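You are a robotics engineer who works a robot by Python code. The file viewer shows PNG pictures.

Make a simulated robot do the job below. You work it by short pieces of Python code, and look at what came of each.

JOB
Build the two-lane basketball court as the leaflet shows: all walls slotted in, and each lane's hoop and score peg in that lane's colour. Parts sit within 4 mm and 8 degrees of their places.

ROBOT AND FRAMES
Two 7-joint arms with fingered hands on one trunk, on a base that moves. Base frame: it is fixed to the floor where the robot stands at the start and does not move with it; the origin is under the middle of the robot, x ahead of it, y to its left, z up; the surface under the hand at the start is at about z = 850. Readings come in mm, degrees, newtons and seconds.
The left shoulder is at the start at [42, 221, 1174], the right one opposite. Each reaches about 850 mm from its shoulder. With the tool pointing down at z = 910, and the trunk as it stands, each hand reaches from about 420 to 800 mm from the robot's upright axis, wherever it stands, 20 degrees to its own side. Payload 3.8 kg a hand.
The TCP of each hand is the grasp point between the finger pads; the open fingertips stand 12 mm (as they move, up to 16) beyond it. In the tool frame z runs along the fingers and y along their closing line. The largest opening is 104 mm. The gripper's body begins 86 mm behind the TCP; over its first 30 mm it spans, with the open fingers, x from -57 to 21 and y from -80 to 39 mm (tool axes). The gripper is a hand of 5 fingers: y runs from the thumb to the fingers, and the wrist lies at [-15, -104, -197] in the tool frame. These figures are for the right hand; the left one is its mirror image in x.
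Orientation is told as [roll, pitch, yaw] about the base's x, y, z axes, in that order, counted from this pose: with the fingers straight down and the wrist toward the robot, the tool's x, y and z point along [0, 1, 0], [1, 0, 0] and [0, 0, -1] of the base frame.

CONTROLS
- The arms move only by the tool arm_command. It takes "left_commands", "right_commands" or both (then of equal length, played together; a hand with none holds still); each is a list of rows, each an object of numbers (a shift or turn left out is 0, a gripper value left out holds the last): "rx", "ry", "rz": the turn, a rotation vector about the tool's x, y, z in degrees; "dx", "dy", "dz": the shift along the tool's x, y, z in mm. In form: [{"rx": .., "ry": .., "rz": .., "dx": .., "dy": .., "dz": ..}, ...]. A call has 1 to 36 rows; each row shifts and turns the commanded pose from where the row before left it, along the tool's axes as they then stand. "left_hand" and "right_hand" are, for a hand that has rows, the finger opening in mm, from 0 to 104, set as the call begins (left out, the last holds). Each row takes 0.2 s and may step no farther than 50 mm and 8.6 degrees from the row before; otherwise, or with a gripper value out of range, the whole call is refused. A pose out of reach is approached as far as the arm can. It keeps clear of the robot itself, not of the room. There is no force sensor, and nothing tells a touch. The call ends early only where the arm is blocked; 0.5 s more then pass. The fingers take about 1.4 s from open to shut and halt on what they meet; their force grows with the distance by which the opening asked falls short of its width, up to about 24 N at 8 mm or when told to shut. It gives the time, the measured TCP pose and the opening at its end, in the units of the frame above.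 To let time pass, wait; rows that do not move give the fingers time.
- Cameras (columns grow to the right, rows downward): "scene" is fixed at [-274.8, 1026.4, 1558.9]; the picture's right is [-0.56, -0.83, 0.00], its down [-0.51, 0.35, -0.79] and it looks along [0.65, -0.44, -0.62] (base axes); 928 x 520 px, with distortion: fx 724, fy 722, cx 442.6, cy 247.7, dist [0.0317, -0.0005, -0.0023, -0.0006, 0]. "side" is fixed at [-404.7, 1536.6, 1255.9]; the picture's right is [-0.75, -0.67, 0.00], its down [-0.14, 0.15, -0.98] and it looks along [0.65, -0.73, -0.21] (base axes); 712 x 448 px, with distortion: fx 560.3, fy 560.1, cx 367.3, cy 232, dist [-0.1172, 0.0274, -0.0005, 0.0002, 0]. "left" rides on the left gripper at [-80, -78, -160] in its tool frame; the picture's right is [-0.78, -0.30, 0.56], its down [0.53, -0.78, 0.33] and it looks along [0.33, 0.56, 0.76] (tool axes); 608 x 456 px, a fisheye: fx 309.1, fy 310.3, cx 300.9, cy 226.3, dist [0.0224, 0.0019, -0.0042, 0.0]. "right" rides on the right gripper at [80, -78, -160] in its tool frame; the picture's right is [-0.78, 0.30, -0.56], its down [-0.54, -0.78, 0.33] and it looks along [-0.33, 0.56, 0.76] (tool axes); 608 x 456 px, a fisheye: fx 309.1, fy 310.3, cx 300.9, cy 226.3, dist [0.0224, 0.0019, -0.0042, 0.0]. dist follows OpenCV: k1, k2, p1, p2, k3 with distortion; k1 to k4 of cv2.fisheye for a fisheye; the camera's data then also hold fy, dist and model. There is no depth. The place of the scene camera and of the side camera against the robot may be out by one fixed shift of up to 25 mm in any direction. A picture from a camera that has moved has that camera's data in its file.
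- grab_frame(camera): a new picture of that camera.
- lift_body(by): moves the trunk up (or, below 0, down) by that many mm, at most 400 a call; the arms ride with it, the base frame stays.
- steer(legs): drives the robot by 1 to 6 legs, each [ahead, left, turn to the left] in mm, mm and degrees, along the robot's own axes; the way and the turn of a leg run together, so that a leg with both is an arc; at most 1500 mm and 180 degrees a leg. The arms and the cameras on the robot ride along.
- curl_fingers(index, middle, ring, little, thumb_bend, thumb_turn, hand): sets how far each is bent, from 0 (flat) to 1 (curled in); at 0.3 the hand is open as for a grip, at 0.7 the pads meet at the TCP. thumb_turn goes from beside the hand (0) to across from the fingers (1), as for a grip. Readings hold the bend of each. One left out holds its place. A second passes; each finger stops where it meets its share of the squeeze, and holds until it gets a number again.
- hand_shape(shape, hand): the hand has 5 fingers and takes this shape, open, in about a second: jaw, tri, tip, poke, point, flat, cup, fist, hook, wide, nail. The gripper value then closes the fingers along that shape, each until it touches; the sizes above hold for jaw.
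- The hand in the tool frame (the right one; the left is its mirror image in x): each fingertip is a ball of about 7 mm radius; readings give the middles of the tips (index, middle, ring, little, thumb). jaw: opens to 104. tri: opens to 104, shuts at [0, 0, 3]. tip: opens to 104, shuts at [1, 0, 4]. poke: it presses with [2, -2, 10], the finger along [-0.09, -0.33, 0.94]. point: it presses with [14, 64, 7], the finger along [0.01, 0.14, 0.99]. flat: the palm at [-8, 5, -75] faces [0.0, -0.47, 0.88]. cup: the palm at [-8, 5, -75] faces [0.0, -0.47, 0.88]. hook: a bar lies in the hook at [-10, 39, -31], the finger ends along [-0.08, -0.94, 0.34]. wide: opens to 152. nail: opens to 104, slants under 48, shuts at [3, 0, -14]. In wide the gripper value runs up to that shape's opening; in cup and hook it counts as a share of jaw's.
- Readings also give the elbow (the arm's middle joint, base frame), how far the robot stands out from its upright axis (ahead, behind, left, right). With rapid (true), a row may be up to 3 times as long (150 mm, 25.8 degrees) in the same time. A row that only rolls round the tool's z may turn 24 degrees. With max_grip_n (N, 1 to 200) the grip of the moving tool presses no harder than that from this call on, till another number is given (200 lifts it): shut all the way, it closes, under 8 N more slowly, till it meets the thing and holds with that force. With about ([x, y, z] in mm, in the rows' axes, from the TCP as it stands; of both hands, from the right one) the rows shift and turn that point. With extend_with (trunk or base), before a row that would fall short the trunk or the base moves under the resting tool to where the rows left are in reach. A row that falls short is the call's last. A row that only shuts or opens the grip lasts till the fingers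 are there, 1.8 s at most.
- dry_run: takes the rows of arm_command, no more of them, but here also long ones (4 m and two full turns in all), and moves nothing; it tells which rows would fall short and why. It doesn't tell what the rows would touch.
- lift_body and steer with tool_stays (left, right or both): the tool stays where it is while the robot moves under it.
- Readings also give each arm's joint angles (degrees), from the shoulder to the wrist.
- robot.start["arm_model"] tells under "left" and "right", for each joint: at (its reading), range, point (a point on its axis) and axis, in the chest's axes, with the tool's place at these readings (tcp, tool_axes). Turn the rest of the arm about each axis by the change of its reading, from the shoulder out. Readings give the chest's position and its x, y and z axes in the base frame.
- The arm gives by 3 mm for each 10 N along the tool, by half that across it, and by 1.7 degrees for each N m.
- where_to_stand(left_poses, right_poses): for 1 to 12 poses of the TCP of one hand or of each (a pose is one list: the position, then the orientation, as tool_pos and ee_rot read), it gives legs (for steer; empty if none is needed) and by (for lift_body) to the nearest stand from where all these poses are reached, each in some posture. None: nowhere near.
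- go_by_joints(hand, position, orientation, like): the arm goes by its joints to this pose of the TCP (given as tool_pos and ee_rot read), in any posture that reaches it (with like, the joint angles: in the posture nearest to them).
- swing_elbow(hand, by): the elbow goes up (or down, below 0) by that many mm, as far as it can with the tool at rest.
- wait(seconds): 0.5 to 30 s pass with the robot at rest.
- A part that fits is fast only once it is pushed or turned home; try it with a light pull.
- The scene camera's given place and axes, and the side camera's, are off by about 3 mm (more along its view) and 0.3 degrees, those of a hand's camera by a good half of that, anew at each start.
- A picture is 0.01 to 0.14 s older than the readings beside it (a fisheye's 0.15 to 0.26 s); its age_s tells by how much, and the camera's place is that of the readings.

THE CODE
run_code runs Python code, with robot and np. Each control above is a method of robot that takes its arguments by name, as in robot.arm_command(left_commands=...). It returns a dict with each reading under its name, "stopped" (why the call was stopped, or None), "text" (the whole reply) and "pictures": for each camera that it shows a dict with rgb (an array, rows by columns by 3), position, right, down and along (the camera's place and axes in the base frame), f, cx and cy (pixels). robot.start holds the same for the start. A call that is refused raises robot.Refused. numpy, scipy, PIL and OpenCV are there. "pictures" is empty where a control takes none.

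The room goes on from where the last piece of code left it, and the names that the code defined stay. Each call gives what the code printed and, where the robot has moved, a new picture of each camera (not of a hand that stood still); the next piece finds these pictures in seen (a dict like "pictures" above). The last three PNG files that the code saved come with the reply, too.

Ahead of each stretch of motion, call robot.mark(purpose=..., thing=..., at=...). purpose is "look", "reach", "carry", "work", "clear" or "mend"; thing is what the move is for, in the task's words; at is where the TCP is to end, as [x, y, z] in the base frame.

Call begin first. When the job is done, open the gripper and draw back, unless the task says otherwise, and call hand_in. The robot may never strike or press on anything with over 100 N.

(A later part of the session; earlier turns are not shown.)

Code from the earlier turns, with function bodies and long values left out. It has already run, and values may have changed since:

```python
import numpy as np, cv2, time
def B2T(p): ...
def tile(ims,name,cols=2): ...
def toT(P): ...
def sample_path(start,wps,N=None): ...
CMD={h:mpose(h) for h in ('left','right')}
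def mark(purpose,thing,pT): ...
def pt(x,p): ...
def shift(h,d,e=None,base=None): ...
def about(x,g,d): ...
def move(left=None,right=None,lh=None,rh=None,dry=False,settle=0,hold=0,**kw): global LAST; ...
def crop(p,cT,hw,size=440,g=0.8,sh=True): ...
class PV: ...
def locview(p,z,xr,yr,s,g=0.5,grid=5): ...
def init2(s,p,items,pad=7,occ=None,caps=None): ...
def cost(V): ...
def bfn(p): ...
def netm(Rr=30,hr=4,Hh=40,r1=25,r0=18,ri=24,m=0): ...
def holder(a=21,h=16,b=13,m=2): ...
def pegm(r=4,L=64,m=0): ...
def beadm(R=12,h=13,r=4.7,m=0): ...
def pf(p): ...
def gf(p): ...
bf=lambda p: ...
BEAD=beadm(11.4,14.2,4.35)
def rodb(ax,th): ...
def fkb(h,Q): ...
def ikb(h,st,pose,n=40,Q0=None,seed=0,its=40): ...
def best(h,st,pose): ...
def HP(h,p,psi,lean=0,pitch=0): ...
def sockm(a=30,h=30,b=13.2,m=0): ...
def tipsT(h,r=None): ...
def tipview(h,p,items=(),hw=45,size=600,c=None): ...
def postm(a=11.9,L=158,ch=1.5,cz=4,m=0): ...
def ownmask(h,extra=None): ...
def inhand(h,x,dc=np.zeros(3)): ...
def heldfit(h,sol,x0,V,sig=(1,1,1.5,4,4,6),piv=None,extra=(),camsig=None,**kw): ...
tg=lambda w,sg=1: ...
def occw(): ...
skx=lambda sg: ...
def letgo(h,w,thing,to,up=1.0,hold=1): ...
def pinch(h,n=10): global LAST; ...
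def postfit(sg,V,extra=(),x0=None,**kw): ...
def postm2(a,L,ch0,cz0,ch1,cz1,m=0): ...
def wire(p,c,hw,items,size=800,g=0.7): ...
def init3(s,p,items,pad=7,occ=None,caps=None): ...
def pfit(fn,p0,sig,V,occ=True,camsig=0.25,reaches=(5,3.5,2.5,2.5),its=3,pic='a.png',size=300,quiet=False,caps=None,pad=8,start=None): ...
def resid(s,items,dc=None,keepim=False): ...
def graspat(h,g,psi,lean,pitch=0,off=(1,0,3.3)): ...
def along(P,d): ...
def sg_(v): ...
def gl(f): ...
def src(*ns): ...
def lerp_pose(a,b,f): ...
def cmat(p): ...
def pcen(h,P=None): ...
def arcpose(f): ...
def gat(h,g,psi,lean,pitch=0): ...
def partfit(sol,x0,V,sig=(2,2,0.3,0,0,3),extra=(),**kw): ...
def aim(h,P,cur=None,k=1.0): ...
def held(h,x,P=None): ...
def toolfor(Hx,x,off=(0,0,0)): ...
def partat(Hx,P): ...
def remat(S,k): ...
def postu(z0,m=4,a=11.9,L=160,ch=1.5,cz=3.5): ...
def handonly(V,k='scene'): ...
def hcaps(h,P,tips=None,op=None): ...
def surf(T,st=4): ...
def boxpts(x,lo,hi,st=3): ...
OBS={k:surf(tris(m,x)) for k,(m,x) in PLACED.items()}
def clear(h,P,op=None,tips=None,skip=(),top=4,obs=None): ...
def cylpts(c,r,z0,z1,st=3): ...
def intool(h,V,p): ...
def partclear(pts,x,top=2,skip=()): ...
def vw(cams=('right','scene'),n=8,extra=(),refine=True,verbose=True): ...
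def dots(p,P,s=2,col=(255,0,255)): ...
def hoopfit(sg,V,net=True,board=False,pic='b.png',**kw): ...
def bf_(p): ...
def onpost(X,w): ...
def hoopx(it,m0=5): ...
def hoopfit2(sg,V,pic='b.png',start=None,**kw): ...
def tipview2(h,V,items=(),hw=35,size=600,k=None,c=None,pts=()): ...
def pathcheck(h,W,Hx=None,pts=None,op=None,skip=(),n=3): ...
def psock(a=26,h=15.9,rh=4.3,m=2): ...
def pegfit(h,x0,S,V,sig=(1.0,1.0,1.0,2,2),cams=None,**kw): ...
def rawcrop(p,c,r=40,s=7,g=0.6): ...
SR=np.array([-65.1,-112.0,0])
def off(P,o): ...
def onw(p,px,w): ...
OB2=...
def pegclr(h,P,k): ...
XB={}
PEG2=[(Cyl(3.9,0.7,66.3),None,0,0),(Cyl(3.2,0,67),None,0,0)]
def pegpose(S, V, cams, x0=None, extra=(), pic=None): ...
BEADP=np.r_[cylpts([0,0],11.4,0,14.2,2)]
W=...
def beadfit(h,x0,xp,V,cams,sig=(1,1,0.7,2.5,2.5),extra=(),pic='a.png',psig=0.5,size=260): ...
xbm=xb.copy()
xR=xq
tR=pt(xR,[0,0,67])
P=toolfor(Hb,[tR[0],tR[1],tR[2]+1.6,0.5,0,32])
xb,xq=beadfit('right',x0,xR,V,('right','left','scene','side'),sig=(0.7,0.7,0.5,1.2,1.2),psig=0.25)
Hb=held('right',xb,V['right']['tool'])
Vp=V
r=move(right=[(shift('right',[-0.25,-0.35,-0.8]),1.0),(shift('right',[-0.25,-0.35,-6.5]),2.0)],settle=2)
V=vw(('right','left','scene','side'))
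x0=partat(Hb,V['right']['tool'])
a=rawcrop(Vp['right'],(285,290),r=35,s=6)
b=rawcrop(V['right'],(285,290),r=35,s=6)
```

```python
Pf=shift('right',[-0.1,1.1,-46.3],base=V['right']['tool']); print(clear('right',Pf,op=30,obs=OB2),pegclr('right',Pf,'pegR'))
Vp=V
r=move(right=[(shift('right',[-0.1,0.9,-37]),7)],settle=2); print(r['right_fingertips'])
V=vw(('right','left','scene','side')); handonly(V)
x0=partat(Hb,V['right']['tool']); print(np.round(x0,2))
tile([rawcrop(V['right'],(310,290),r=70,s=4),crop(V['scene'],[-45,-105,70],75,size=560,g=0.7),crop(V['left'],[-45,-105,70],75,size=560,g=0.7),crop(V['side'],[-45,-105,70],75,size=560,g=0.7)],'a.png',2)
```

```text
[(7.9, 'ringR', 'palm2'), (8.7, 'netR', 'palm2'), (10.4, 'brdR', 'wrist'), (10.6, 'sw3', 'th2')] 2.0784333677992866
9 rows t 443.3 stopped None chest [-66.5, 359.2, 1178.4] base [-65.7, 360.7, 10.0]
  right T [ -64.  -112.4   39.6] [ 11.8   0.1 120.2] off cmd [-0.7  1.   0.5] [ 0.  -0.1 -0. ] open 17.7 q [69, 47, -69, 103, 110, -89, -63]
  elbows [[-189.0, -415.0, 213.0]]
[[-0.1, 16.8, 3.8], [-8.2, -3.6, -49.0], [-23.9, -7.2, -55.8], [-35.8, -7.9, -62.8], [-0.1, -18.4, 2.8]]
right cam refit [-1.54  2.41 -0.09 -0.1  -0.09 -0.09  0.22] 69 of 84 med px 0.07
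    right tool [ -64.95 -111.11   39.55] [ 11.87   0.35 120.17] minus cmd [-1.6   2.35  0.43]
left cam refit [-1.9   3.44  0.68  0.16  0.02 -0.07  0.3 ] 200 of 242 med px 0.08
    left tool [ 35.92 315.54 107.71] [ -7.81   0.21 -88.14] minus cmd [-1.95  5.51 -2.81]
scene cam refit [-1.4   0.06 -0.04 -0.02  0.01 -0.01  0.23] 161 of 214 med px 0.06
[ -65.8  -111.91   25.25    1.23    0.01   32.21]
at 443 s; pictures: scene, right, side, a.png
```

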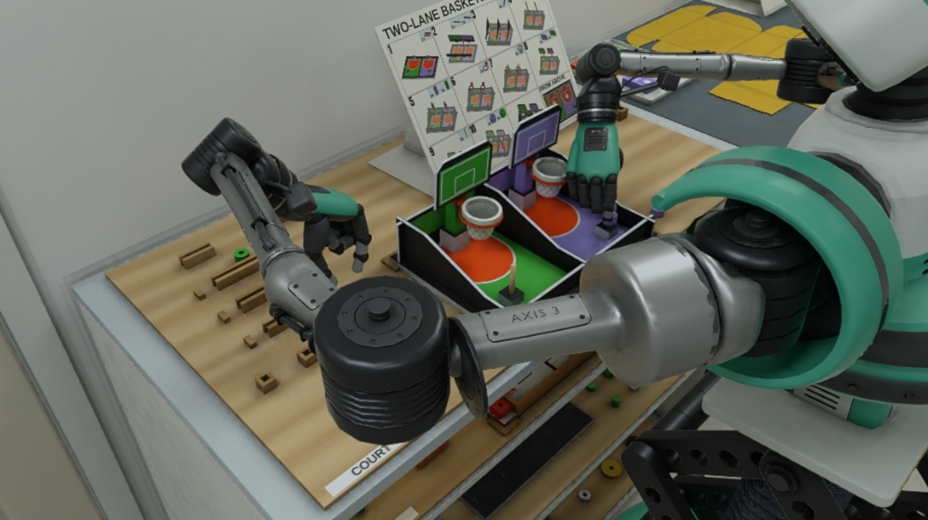

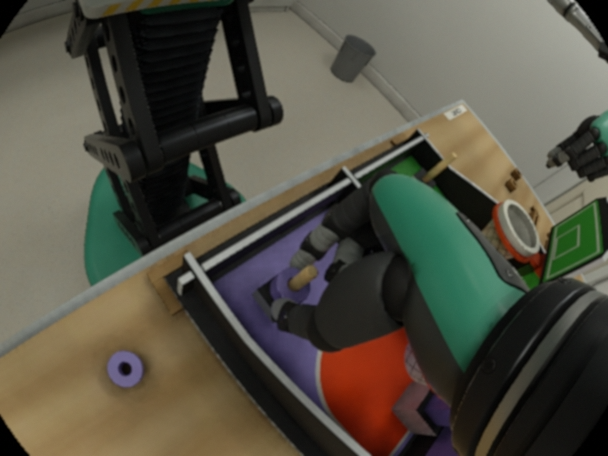

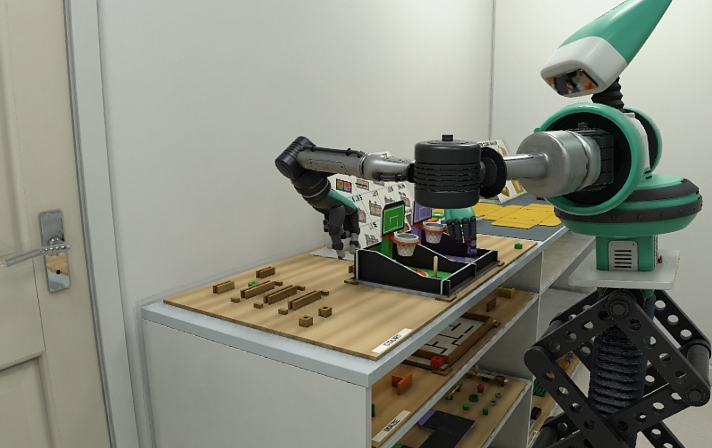

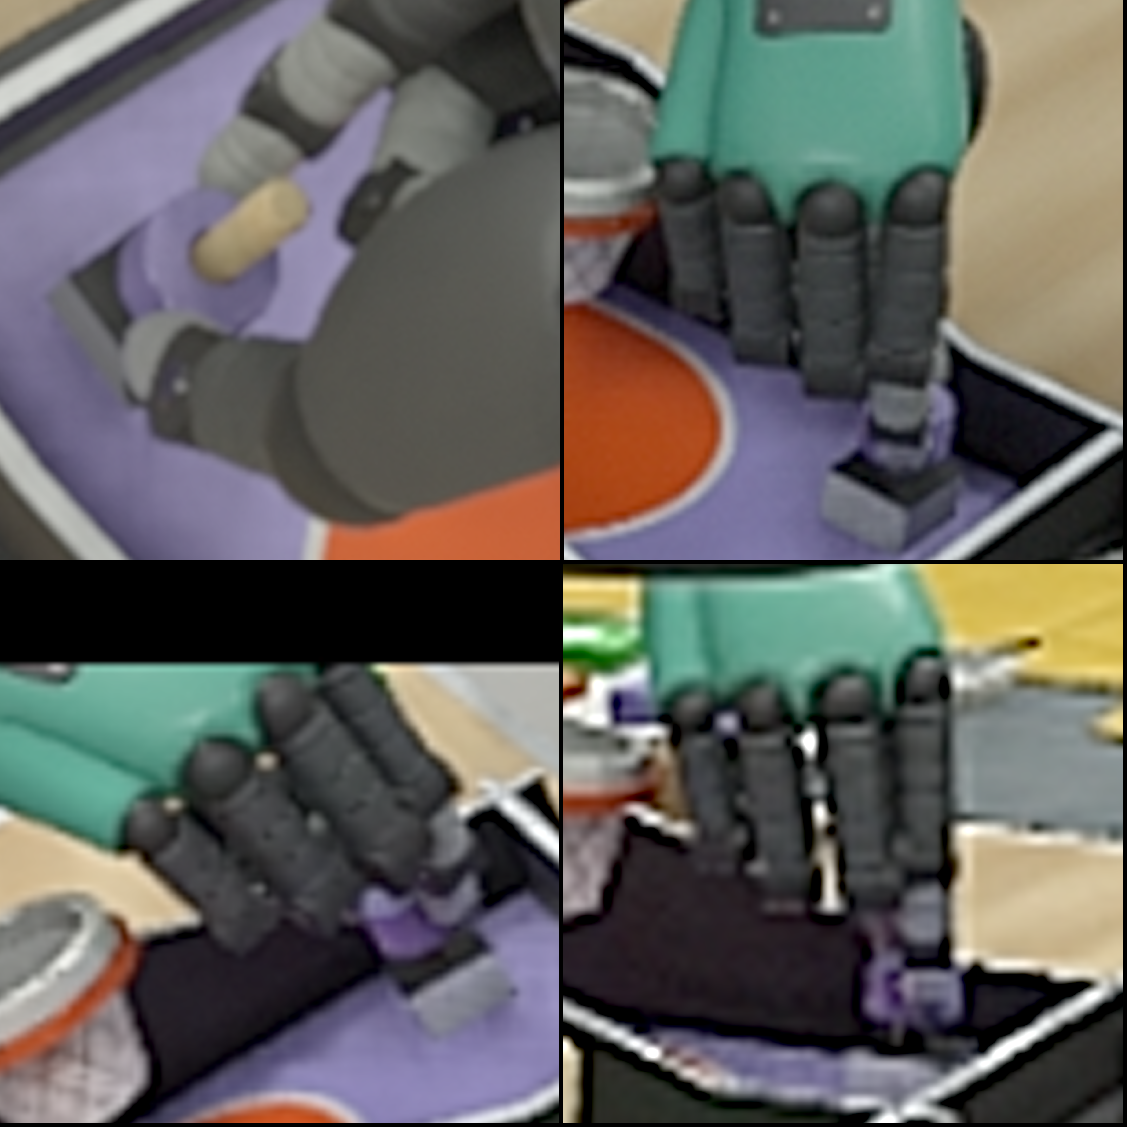

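```python
r=move(right=[(shift('right',[0.5,0,-9.9]),3.4)],settle=2); print(r['right_fingertips'])
V=vw(('right',)); x0=partat(Hb,V['right']['tool']); print(np.round(x0,2))
r=letgo('right',32,'first purple bead',B2T(shift('right',[0,0,55])[0]),up=1.0)
V=vw(('right','left','scene','side')); handonly(V)
xb,xq=beadfit('right',np.r_[SR[:2],15.5,0,0,0],xR,V,('right','left','scene'),sig=(0.7,0.7,1.5,1.5,1.5),psig=0.8)
print(pcen('right',V['right']['tool']))
tile([rawcrop(V['right'],(310,290),r=70,s=4),crop(V['scene'],[-45,-105,70],75,size=560,g=0.7)],'b.png',2)
```

```text
6 rows t 444.6 stopped None chest [-66.7, 359.2, 1178.4] base [-65.7, 360.6, 10.0]
  right T [ -63.8 -112.7   30.1] [ 11.8   0.1 120.2] off cmd [-0.9  0.8  0.9] [ 0.  -0.1 -0. ] open 17.7 q [69, 46, -70, 102, 110, -89, -64]
  elbows [[-188.0, -411.0, 212.0]]
[[-0.1, 16.8, 3.8], [-8.2, -3.6, -49.0], [-23.9, -7.2, -55.8], [-35.8, -7.9, -62.8], [-0.1, -18.4, 2.8]]
right cam refit [-1.9   1.68  1.2  -0.1  -0.09 -0.05  0.22] 72 of 92 med px 0.06
    right tool [ -64.27 -110.95   30.13] [ 11.83   0.38 120.2 ] minus cmd [-1.42  2.51  0.91]
[ -65.11 -111.76   15.83    1.2    -0.03   32.25]
2 rows t 446.4 stopped None chest [-66.5, 359.3, 1178.4] base [-65.7, 360.7, 10.0]
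  right T [ -63.5 -112.7   30.3] [ 11.8   0.1 120.2] off cmd [-0.6  0.7  0.1] [ 0.  -0.1 -0. ] open 28.3 q [69, 46, -70, 102, 110, -89, -64]
  elbows [[-188.0, -411.0, 212.0]]
  tips [[0.1, 23.2, 4.2], [-8.2, -4.1, -48.7], [-23.5, -6.9, -55.2], [-36.4, -8.3, -62.7], [-0.6, -24.1, 4.2]]
right cam refit [-1.86  1.72  0.73 -0.13 -0.05 -0.05  0.18] 67 of 88 med px 0.05
    right tool [ -64.03 -111.13   29.83] [ 11.87   0.38 120.18] minus cmd [-1.19  2.33 -0.39]
left cam refit [-1.91  3.53  0.71  0.15  0.03 -0.07  0.3 ] 195 of 240 med px 0.08
    left tool [ 35.93 315.61 107.74] [ -7.81   0.2  -88.14] minus cmd [-1.94  5.58 -2.78]
scene cam refit [-1.4   0.04 -0.06 -0.02  0.01 -0.01  0.22] 153 of 204 med px 0.07
   steps [1.55, 0.86, 0.15, 0.14]
 bead [-64.48, -111.9, 15.92, 1.63, -1.52, 0.0] peg top [-65.02, -112.88, 66.88] 
 bead bottom - peg top [  0.54   0.98 -50.96] sd [0.21, 0.26, 0.27, 0.86, 0.56, 0.21, 0.1, 0.2, 0.23] {'right': (2415, 4.7), 'left': (322, 6.0), 'scene': (348, 6.2)} {'right': [-0.0, 0.3, -0.3], 'left': [0.2, -0.3, 0.4], 'scene': [-0.0, -0.0, -0.0]}
[ -64.33 -111.85   25.67]
at 446 s; pictures: scene, right, side, a.png, b.png
```

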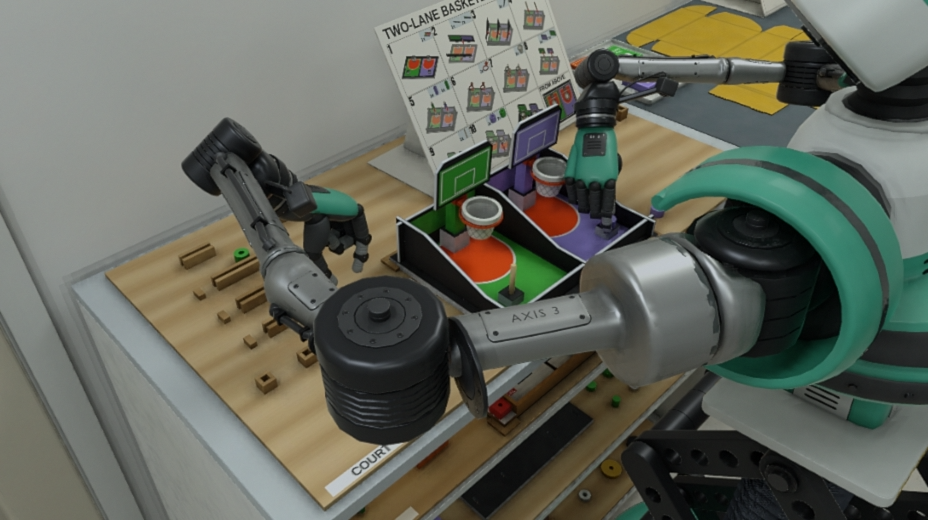

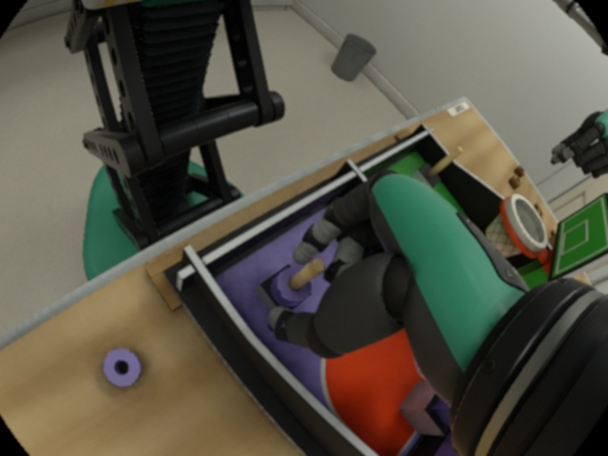

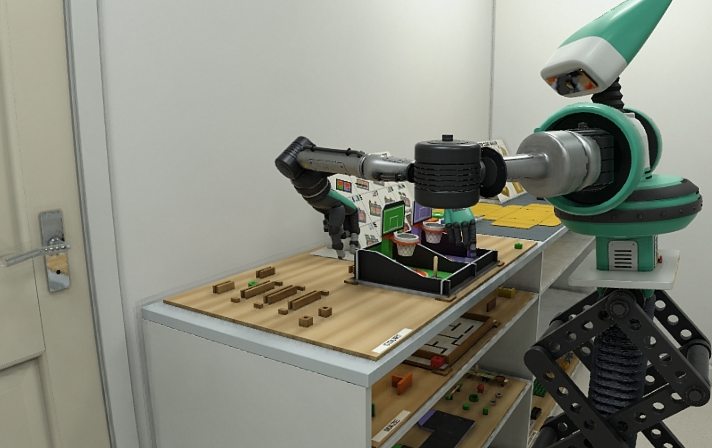

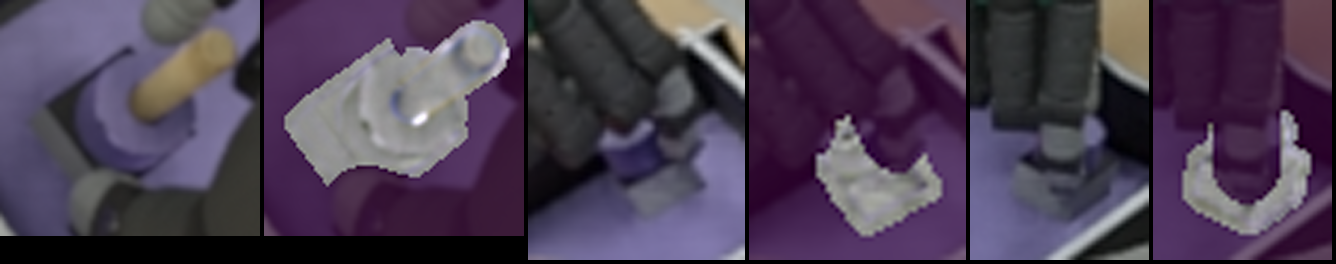

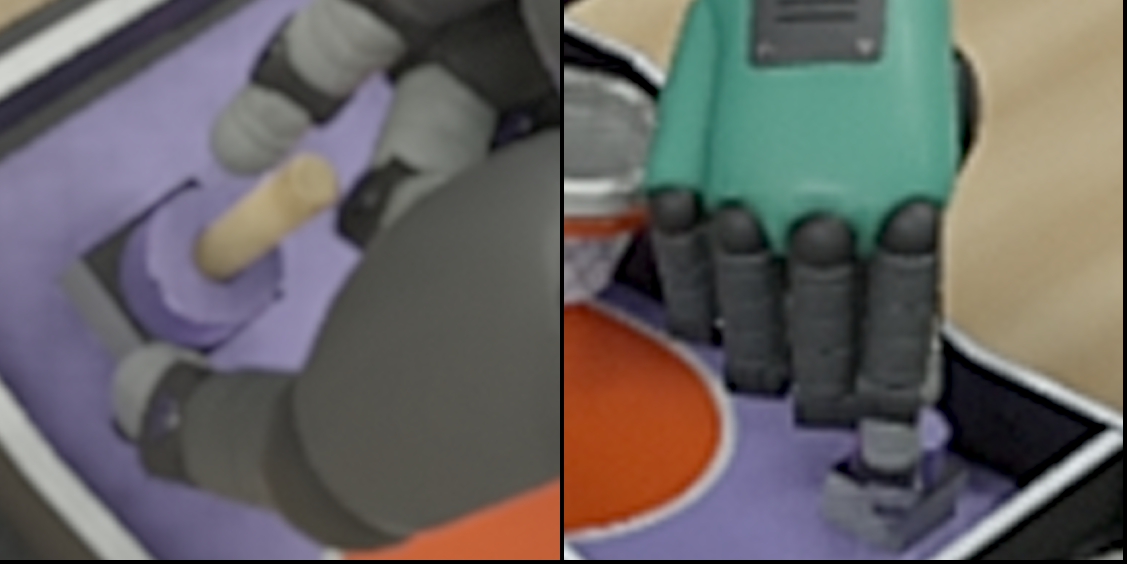

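```python
xR=xq; xB1=xb.copy(); OBS.pop('pb2',None); OBS['b1']=cylpts(SR[:2],11.4,15.5,29.7,2)
xb=partfit(BEAD,XB['pb1'],{c:V[c] for c in ('right',)},sig=(1,1,0.1,0,0,0),occ=occw(),pic=None)
gp=np.r_[0.5*(xb[:2]+XB['pb1'][:2]),-10+10.8]; print(gp)
oR=np.array([1.3,-2.4,0.1])
W=[(shift('right',[0,0,60]),16,10),(off(gat('right',[-80,-205,80],102,10),oR),34,22),(off(gat('right',gp+[0,0,22],96,10),oR),22,6),(off(gat('right',gp,96,10),oR),8)]
pathcheck('right',W,op=39,skip=('pb1','sock','b1','pegR'))
PS=sample_path(CMD['right'],W); print([(np.round(B2T(P[0])-oR).tolist(),clear('right',off(P,-oR),op=39,top=1,obs={'pegR':OBS['pegR']})[0][0]) for P in PS[:8]])
```

```text
steps [0.45, 0.33, 0.03, 0.01]
 part [-84.57, -226.71, -10.07, 0.0, 0.0, 0.0] sd [0.04, 0.05, 0.1, 0.0, 0.0, 0.0] {'right': (1470, 2.4)} {}
[ -84.42 -226.74    0.8 ]
13 rows; hand (7.7, 'sw3', 'th2', 0, [-64.0, -111.0, 33.0]) part (1000000000.0,) 
 every row is in reach
right fingertips at the last pose, as now bent (base frame): [[305.0, 216.0, 870.0], [329.0, 195.0, 920.0], [346.0, 197.0, 924.0], [359.0, 199.0, 928.0], [318.0, 171.0, 870.0]]
[([-64.0, -111.0, 39.0], 2.4), ([-64.0, -111.0, 54.0], 11.1), ([-64.0, -111.0, 69.0], 12.8), ([-64.0, -112.0, 85.0], 16.9), ([-69.0, -140.0, 88.0], 11.2), ([-74.0, -172.0, 86.0], 28.6), ([-79.0, -201.0, 79.0], 52.6), ([-81.0, -214.0, 60.0], 57.9)]
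at 446 s; pictures: scene, side
```

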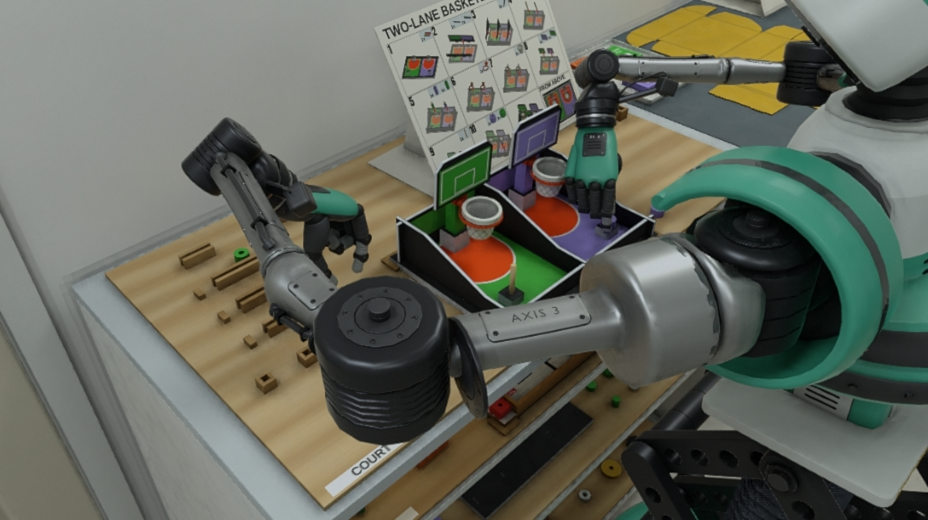

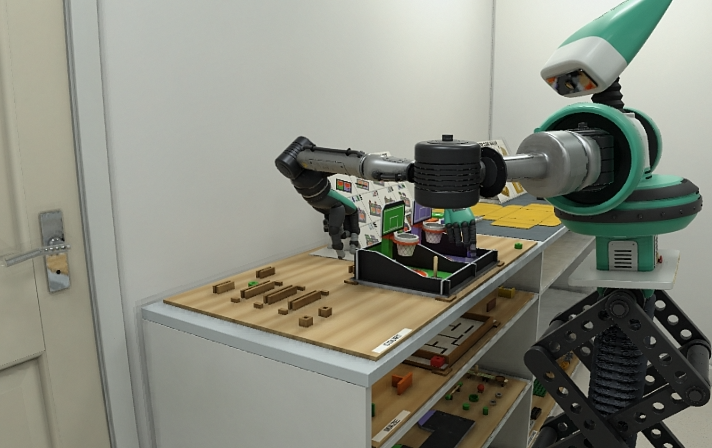

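```python
W[0]=(shift('right',[0,0,66]),17,8); W[1]=(off(gat('right',[-80,-205,86],102,10),oR),34,22); W[3]=(off(gat('right',gp+[0,0,0.5],96,10),oR),8)
mark('reach','second purple bead',gp)
r=move(right=W,rh=39,settle=2)
V=vw(('right','left','scene','side')); handonly(V)
xb=partfit(BEAD,xb,{c:V[c] for c in ('right',)},sig=(1,1,0.1,0,0,0),occ=occw(),pic=None)
print(intool('right',V,xb[:3]+[0,0,10.3]),pcen('right',V['right']['tool']),r['right_fingertips'])
tile([tipview2('right',V,[(BEAD,xb)],hw=45,size=500),crop(V['scene'],[-65,-150,30],90,size=500)],'a.png',2)
```

```text
15 rows t 449.6 stopped None chest [-67.1, 359.0, 1177.7] base [-65.7, 360.6, 10.0]
  right T [ -82.6 -227.1    4.2] [10.1 -0.1 95.9] off cmd [-0.4  2.  -0.5] [ 0.1 -0.1 -0.1] open 35.0 q [57, 74, -64, 112, 114, -73, -65]
  elbows [[-300.0, -496.0, 250.0]]
right cam refit [-0.14 -0.08 -0.76 -0.06 -0.04  0.11  0.59] 109 of 187 med px 0.08
    right tool [ -82.77 -227.22    5.11] [10.1   0.03 96.09] minus cmd [-0.53  1.83  0.42]
left cam refit [-1.75  3.22  0.83  0.18  0.04 -0.08  0.29] 202 of 242 med px 0.08
    left tool [ 35.92 315.38 107.82] [ -7.82   0.23 -88.14] minus cmd [-1.95  5.36 -2.7 ]
scene cam refit [-1.29 -0.06 -0.17 -0.01  0.01 -0.01  0.22] 180 of 234 med px 0.06
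   steps [0.5, 0.13, 0.06, 0.02]
 part [-84.36, -227.04, -10.07, 0.0, 0.0, 0.0] sd [0.08, 0.09, 0.1, 0.0, 0.0, 0.0] {'right': (1574, 4.9)} {}
[0.68 0.35 5.08] [ -83.26 -227.92    1.1 ] [[-0.1, 25.9, 4.3], [-8.2, -4.1, -48.7], [-23.5, -6.9, -55.2], [-36.4, -8.3, -62.7], [-0.2, -27.2, 3.8]]
at 450 s; pictures: scene, right, side, a.png
```

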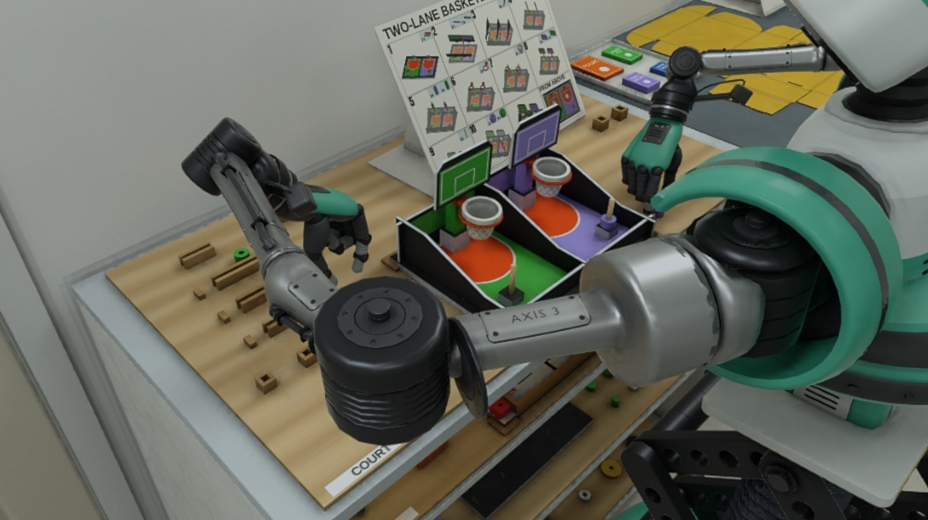

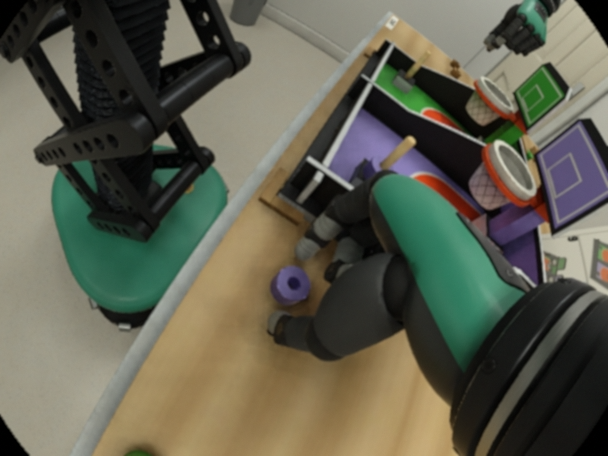

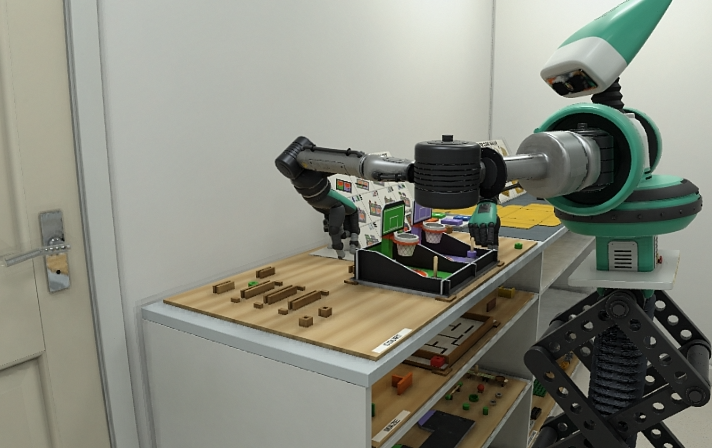

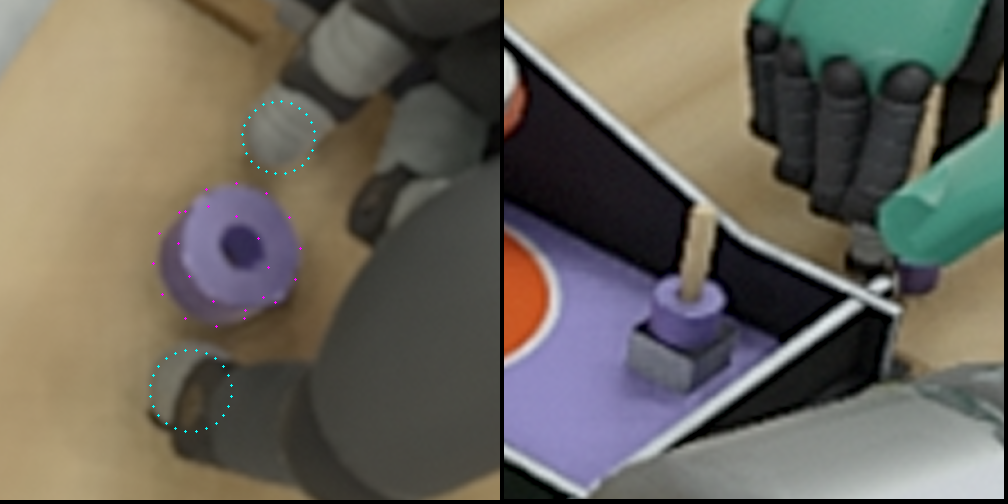

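```python
P=shift('right',[-0.2,1.0,-1.5])
r=move(right=[(P,3)],settle=1); 
r=robot.arm_command(right_commands=[{}],right_hand=19,max_grip_n=5); LAST=r; print(r['time_s'],r['right_gripper_width'],r['right_fingertips'],r['right_bend'])
V=vw(('right',))
xb2=partfit(BEAD,xb,V,sig=(1.5,1.5,0.15,0.7,0.7,0),occ=occw(),pic='b.png')
print(intool('right',V,pt(xb2,[0,0,10.3])),pcen('right',V['right']['tool']))
tile([tipview2('right',V,[(BEAD,xb2)],hw=45,size=500)],'a.png',1)
```

```text
2 rows t 450.1 stopped None chest [-67.1, 358.9, 1177.6] base [-65.7, 360.7, 10.0]
  right T [ -83.8 -226.8    2.6] [10.1  0.  95.9] off cmd [-1.3  1.3 -0.6] [ 0.1  0.  -0.1] open 35.0 q [57, 74, -65, 112, 114, -73, -65]
  elbows [[-301.0, -495.0, 247.0]]
451.2 19.5 [[0.2, 18.4, 4.6], [-8.2, -4.1, -48.7], [-24.7, -6.8, -55.0], [-35.5, -7.6, -61.7], [-0.7, -18.1, 2.4]] [0.61, 0.93, 0.95, 0.96, 0.62, 1.0]
right cam refit [-0.25  1.23  0.66  0.07 -0.06  0.08  0.6 ] 88 of 119 med px 0.08
    right tool [ -83.25 -225.77    2.56] [10.06 -0.05 96.07] minus cmd [-0.81  2.28 -0.63]
   steps [0.87, 0.31, 0.19, 0.07]
 part [-84.21, -226.11, -10.07, -0.25, -0.54, 0.0] sd [0.16, 0.19, 0.15, 0.61, 0.61, 0.0] {'right': (1226, 5.3)} {}
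[ 0.66 -0.18  2.49] [ -83.63 -225.66   -0.93]
at 451 s; pictures: scene, right, side, b.png, a.png
```

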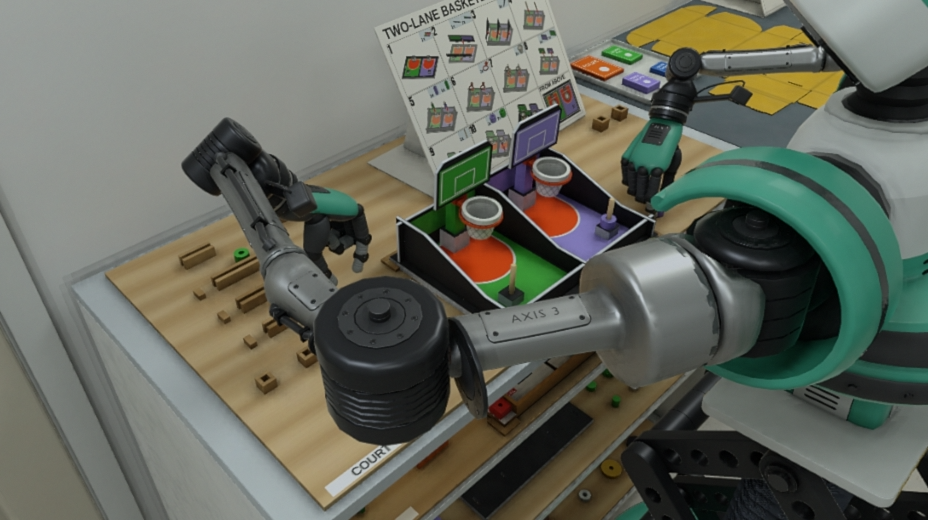

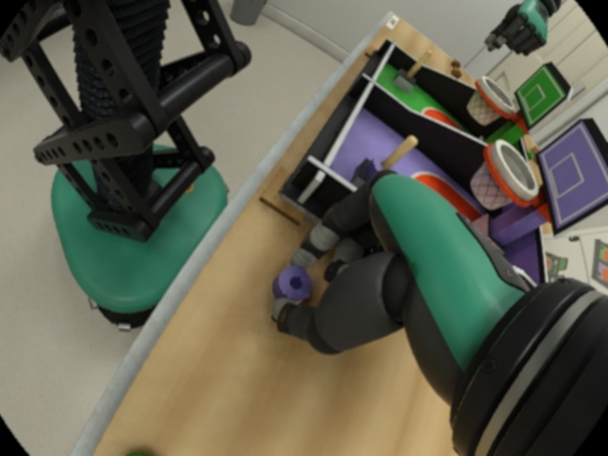

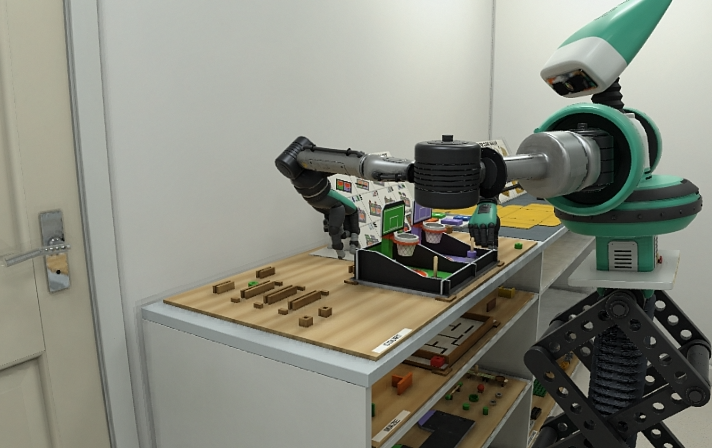

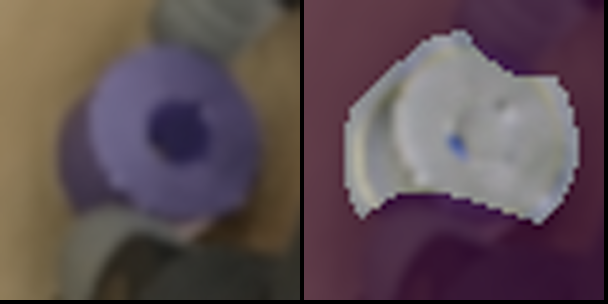

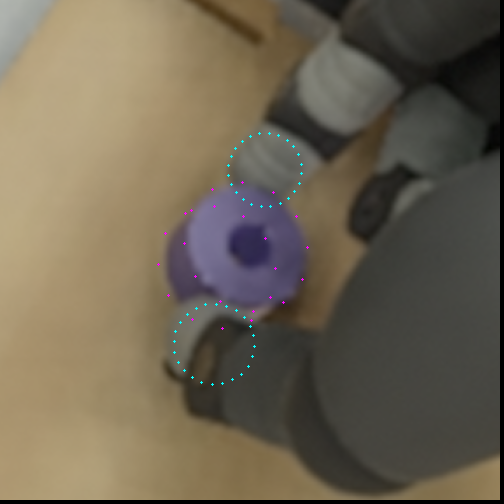

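```python
xb2[3:5]=0; Hb=held('right',xb2,V['right']['tool']); Vp=V
mark('carry','second purple bead',[SR[0],SR[1],85])
r=move(right=[(shift('right',[0,0,7]),3.5),(shift('right',[0,2,32]),12)],hold=1,settle=2); print(r['right_fingertips'],r['right_gripper_width'])
V=vw(('right','scene','left')); handonly(V)
x0=partat(Hb,V['right']['tool'])
xb3=heldfit('right',BEAD,x0,{'right':V['right']},sig=(0.7,0.7,0.3,1,1,0),occ=occw(),pic='b.png')
print(intool('right',V,pt(xb3,[0,0,10.3])))
a=rawcrop(Vp['right'],(292,285),r=35,s=6); b=rawcrop(V['right'],(292,285),r=35,s=6)
tile([a,b,np.clip(128+3*(b.astype(float)-a),0,255)],'a.png',3)
Hb=held('right',xb3,V['right']['tool']); tR=pt(xR,[0,0,67])
W=[(toolfor(Hb,[-78,-195,76,0,0,12],oR),26,25),(toolfor(Hb,[tR[0]-1,tR[1]-12,83,0,0,25],oR),28,8),(toolfor(Hb,[tR[0],tR[1],72.5,0,0,25],oR),7)]
print(np.round(toT(W[-1][0])[1],1))
pathcheck('right',W,Hb,BEADP,op=20,skip=('pb1','sock'))
```

```text
9 rows t 453.4 stopped None chest [-66.2, 358.2, 1180.2] base [-65.7, 360.7, 10.0]
  right T [ -84.1 -225.6   35.1] [10.1  0.  96. ] off cmd [-1.6  0.5 -0.1] [0.1 0.  0. ] open 21.2 q [62, 76, -65, 114, 116, -75, -62]
  elbows [[-303.0, -495.0, 260.0]]
[[0.0, 15.9, 3.8], [-9.5, -3.2, -57.3], [-25.4, -5.0, -64.2], [-36.8, -5.8, -68.9], [0.5, -16.7, 2.5]] 21.2
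right cam refit [ 2.96  1.1  -0.07 -0.09 -0.13  0.05  0.4 ] 94 of 154 med px 0.04
    right tool [ -77.98 -224.1    36.07] [ 9.97  0.07 95.92] minus cmd [4.46 1.95 0.87]
scene cam refit [-1.29 -0.06 -0.18 -0.01  0.01 -0.01  0.23] 182 of 234 med px 0.06
left cam refit [-1.95  3.4   0.76  0.18  0.03 -0.06  0.29] 200 of 242 med px 0.08
    left tool [ 35.84 315.5  107.75] [ -7.82   0.23 -88.13] minus cmd [-2.03  5.47 -2.78]
   steps [0.47, 0.16, 0.19, 0.03]
 held [-78.37, -224.31, 23.52, -0.35, -0.64, -0.15] d [0.49, 0.18, 0.03, -0.25, -0.53, 0.0] sd [0.12, 0.19, 0.28, 0.73, 0.75, 0.0] {'right': (926, 4.4)} {}
[ 0.11 -0.09  2.31]
[ 10.6  -0.4 121.1]
8 rows; hand (9.4, 'pegR', 'idx2', 7, [-65.0, -113.0, 85.0]) part (8.5, 'pegR', 7, [-65.0, -114.0, 86.0]) 
 every row is in reach
right fingertips at the last pose, as now bent (base frame): [[300.0, 322.0, 951.0], [328.0, 321.0, 1009.0], [342.0, 330.0, 1013.0], [352.0, 338.0, 1016.0], [322.0, 297.0, 951.0]]
at 453 s; pictures: scene, right, side, b.png, a.png
```

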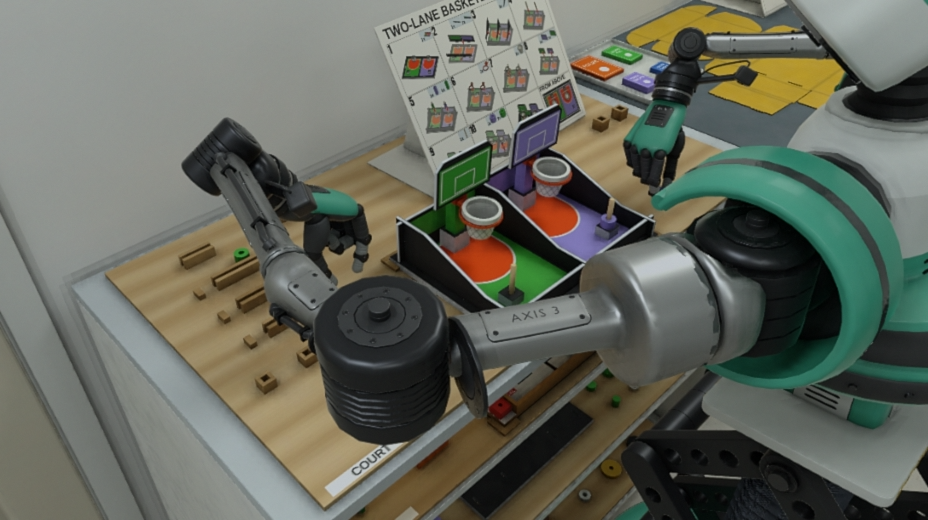

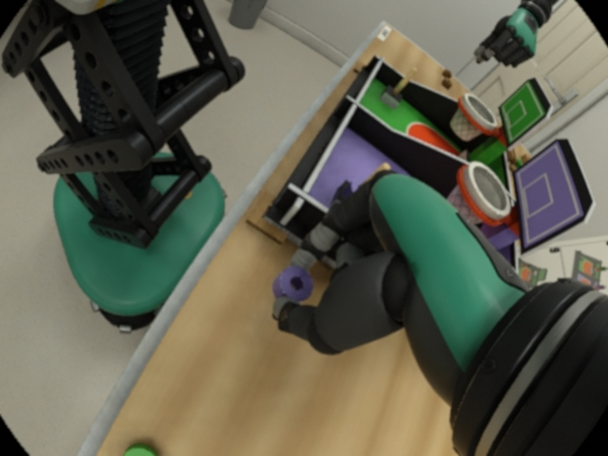

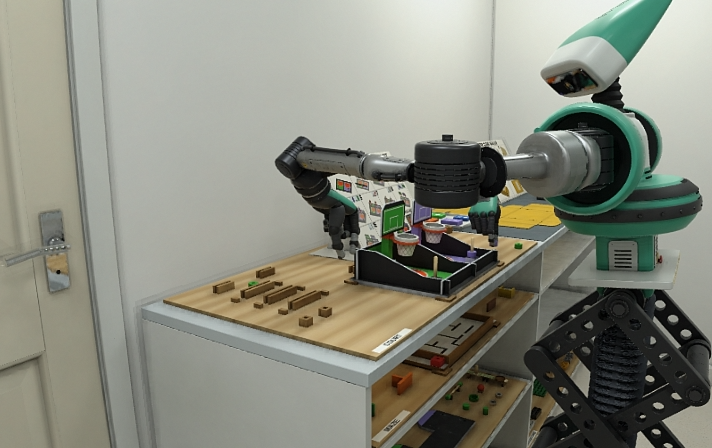

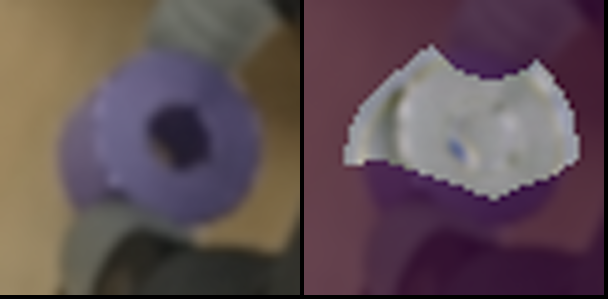

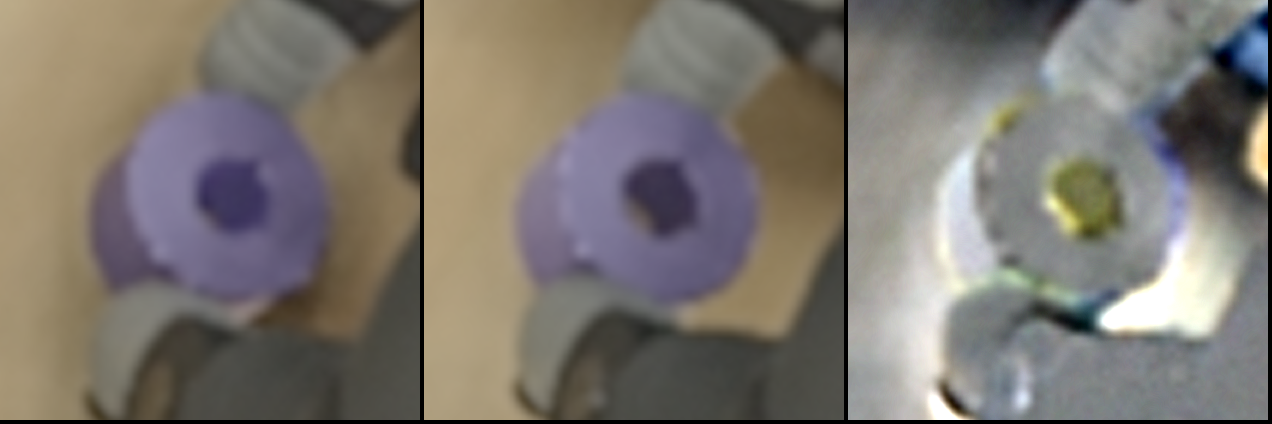

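```python
mark('carry','second purple bead',B2T(W[-1][0][0]))
r=move(right=W,settle=3); print(r['right_fingertips'],r['right_gripper_width'])
V=vw(('right','left','scene','side')); handonly(V)
x0=partat(Hb,V['right']['tool']); print(np.round(x0,2),np.round(x0[:3]-tR,2))
B1=[(remat(BEAD,6),np.r_[xB1[:2],15.5,0,0,0])]
xb,xq=beadfit('right',x0,xR,V,('right','left','scene','side'),sig=(0.7,0.7,0.5,1.2,1.2),psig=0.4,extra=B1)
```

```text
11 rows t 455.7 stopped None chest [-67.2, 357.6, 1180.6] base [-65.7, 360.7, 10.0]
  right T [ -64.5 -113.8   84.7] [ 10.7  -0.2 121.1] off cmd [-1.2  1.1 -0.4] [0.1 0.2 0. ] open 21.2 q [72, 47, -66, 105, 114, -92, -61]
  elbows [[-185.0, -418.0, 230.0]]
[[0.0, 15.9, 3.8], [-9.5, -3.2, -57.3], [-25.4, -5.0, -64.2], [-36.8, -5.8, -68.9], [0.5, -16.7, 2.5]] 21.2
right cam refit [-1.16  0.98  1.28  0.15 -0.05 -0.01  0.23] 76 of 115 med px 0.06
    right tool [ -64.9  -111.92   85.08] [ 10.4   -0.34 121.07] minus cmd [-1.6   3.02 -0.07]
left cam refit [-1.87  3.37  0.76  0.17  0.04 -0.07  0.3 ] 203 of 242 med px 0.08
    left tool [ 35.92 315.5  107.76] [ -7.82   0.22 -88.14] minus cmd [-1.95  5.48 -2.76]
scene cam refit [-1.31 -0.06 -0.18 -0.01  0.01 -0.01  0.23] 180 of 234 med px 0.06
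[ -65.29 -112.24   72.53    0.     -0.16   25.  ] [-0.27  0.63  5.65]
   steps [1.58, 0.48, 0.2, 0.07]
 bead [-64.68, -111.4, 72.77, 1.71, -0.22, 24.99] peg top [-64.44, -112.57, 66.89] 
 bead bottom - peg top [-0.24  1.17  5.89] sd [0.11, 0.19, 0.26, 0.6, 0.76, 0.32, 0.2, 0.08, 0.13] {'right': (2210, 3.5), 'left': (763, 8.8), 'scene': (866, 6.7), 'side': (292, 11.4)} {'right': [0.5, 0.4, 0.1], 'left': [0.7, -0.1, 0.0], 'scene': [0.6, 0.3, -0.2], 'side': [-0.3, -0.1, 0.0]}
at 456 s; pictures: scene, right, side, a.png
```

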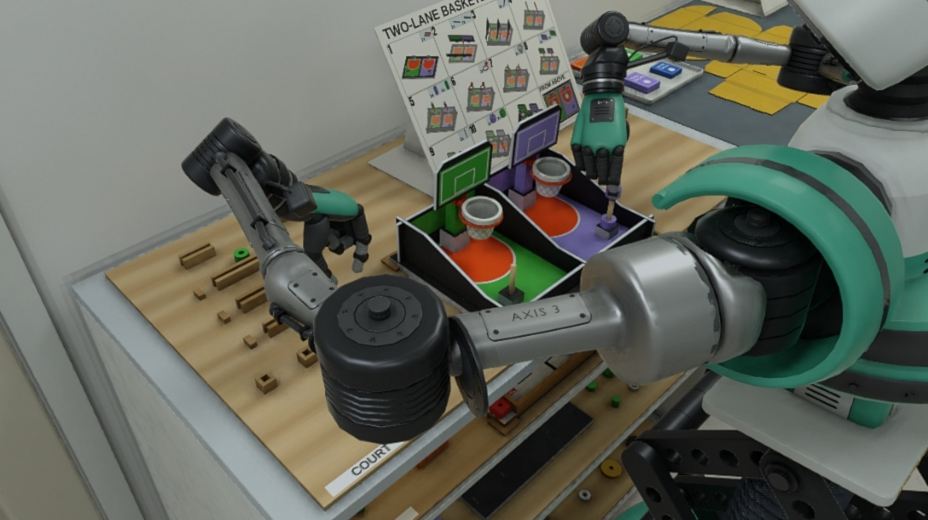

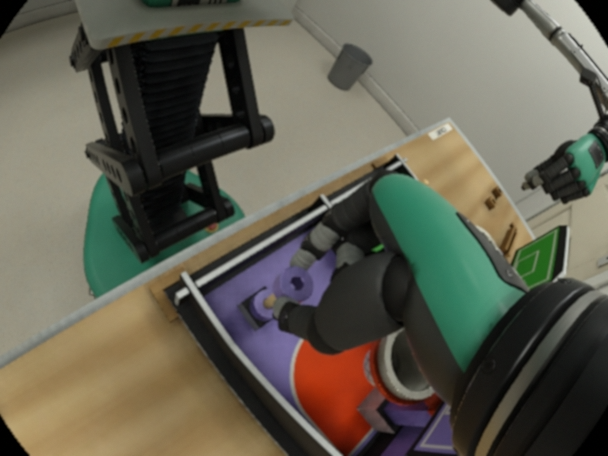

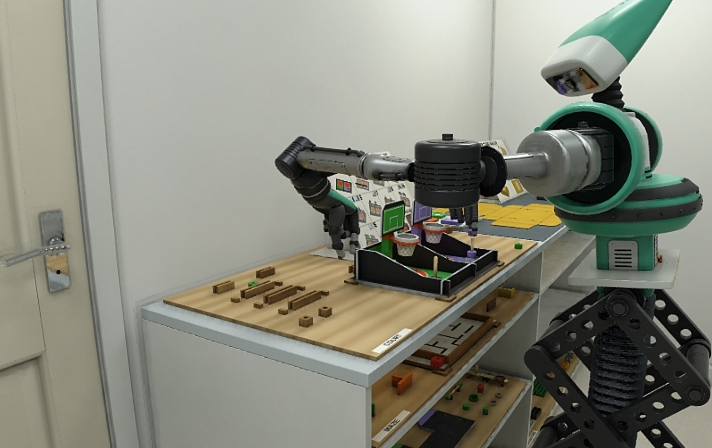

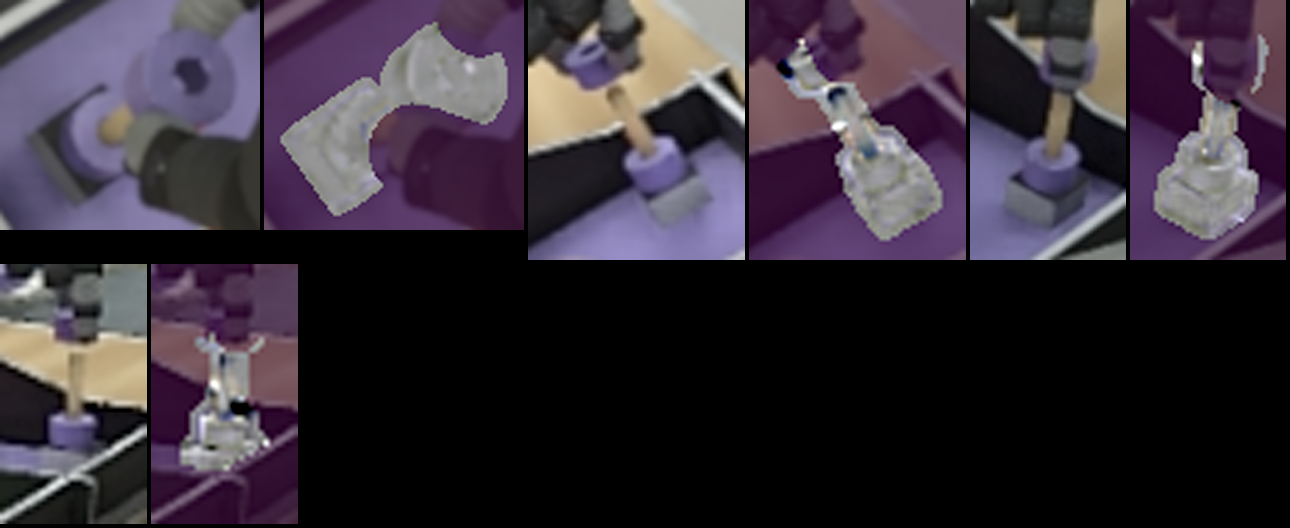

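```python
xbm=xb.copy(); xbm[:3]-=pfit.DC['right']; xbm[3:5]*=0.5; Hb=held('right',xbm,V['right']['tool'])
r=move(right=[(shift('right',[0.25,-0.95,-4.3]),2.2)],settle=2)
V=vw(('right','left','scene','side')); handonly(V)
x0=partat(Hb,V['right']['tool']); print(np.round(x0,2),np.round(x0[:3]-tR,2))
B1=[(remat(BEAD,6),np.r_[xB1[:2]-[0.5,0.2],15.5,0,0,0])]
xb,xq=beadfit('right',x0,xR,V,('right','left','scene','side'),sig=(0.7,0.7,0.5,1.0,1.0),psig=0.25,extra=B1)
```

```text
6 rows t 457.0 stopped None chest [-67.2, 357.6, 1180.6] base [-65.7, 360.7, 10.0]
  right T [ -63.1 -115.2   81.9] [ 10.7  -0.2 121.1] off cmd [-0.   0.6  1.1] [0.1 0.2 0. ] open 21.2 q [72, 47, -66, 104, 114, -92, -61]
  elbows [[-188.0, -417.0, 232.0]]
right cam refit [-1.1   0.48  0.52  0.04 -0.03  0.07  0.23] 74 of 108 med px 0.06
    right tool [ -63.75 -113.11   81.29] [ 10.43  -0.33 121.11] minus cmd [-0.69  2.78  0.44]
left cam refit [-1.79  3.38  0.68  0.16  0.05 -0.07  0.29] 200 of 242 med px 0.08
    left tool [ 35.97 315.49 107.68] [ -7.83   0.22 -88.14] minus cmd [-1.9   5.46 -2.85]
scene cam refit [-1.32 -0.05 -0.14 -0.01  0.01 -0.01  0.23] 180 of 234 med px 0.06
[ -64.07 -113.     68.88    0.85   -0.08   25.02] [ 0.95 -0.12  2.  ]
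   steps [0.97, 0.63, 0.24, 0.05]
 bead [-64.0, -112.7, 68.91, 1.79, 0.05, 25.02] peg top [-64.83, -112.84, 66.88] 
 bead bottom - peg top [0.83 0.14 2.03] sd [0.12, 0.19, 0.26, 0.53, 0.68, 0.23, 0.17, 0.08, 0.12] {'right': (2147, 3.6), 'left': (748, 8.0), 'scene': (860, 6.7), 'side': (292, 13.6)} {'right': [0.1, 0.3, -0.0], 'left': [0.2, -0.0, 0.1], 'scene': [0.2, 0.2, -0.1], 'side': [-0.5, -0.2, -0.0]}
at 457 s; pictures: scene, right, side, a.png
```

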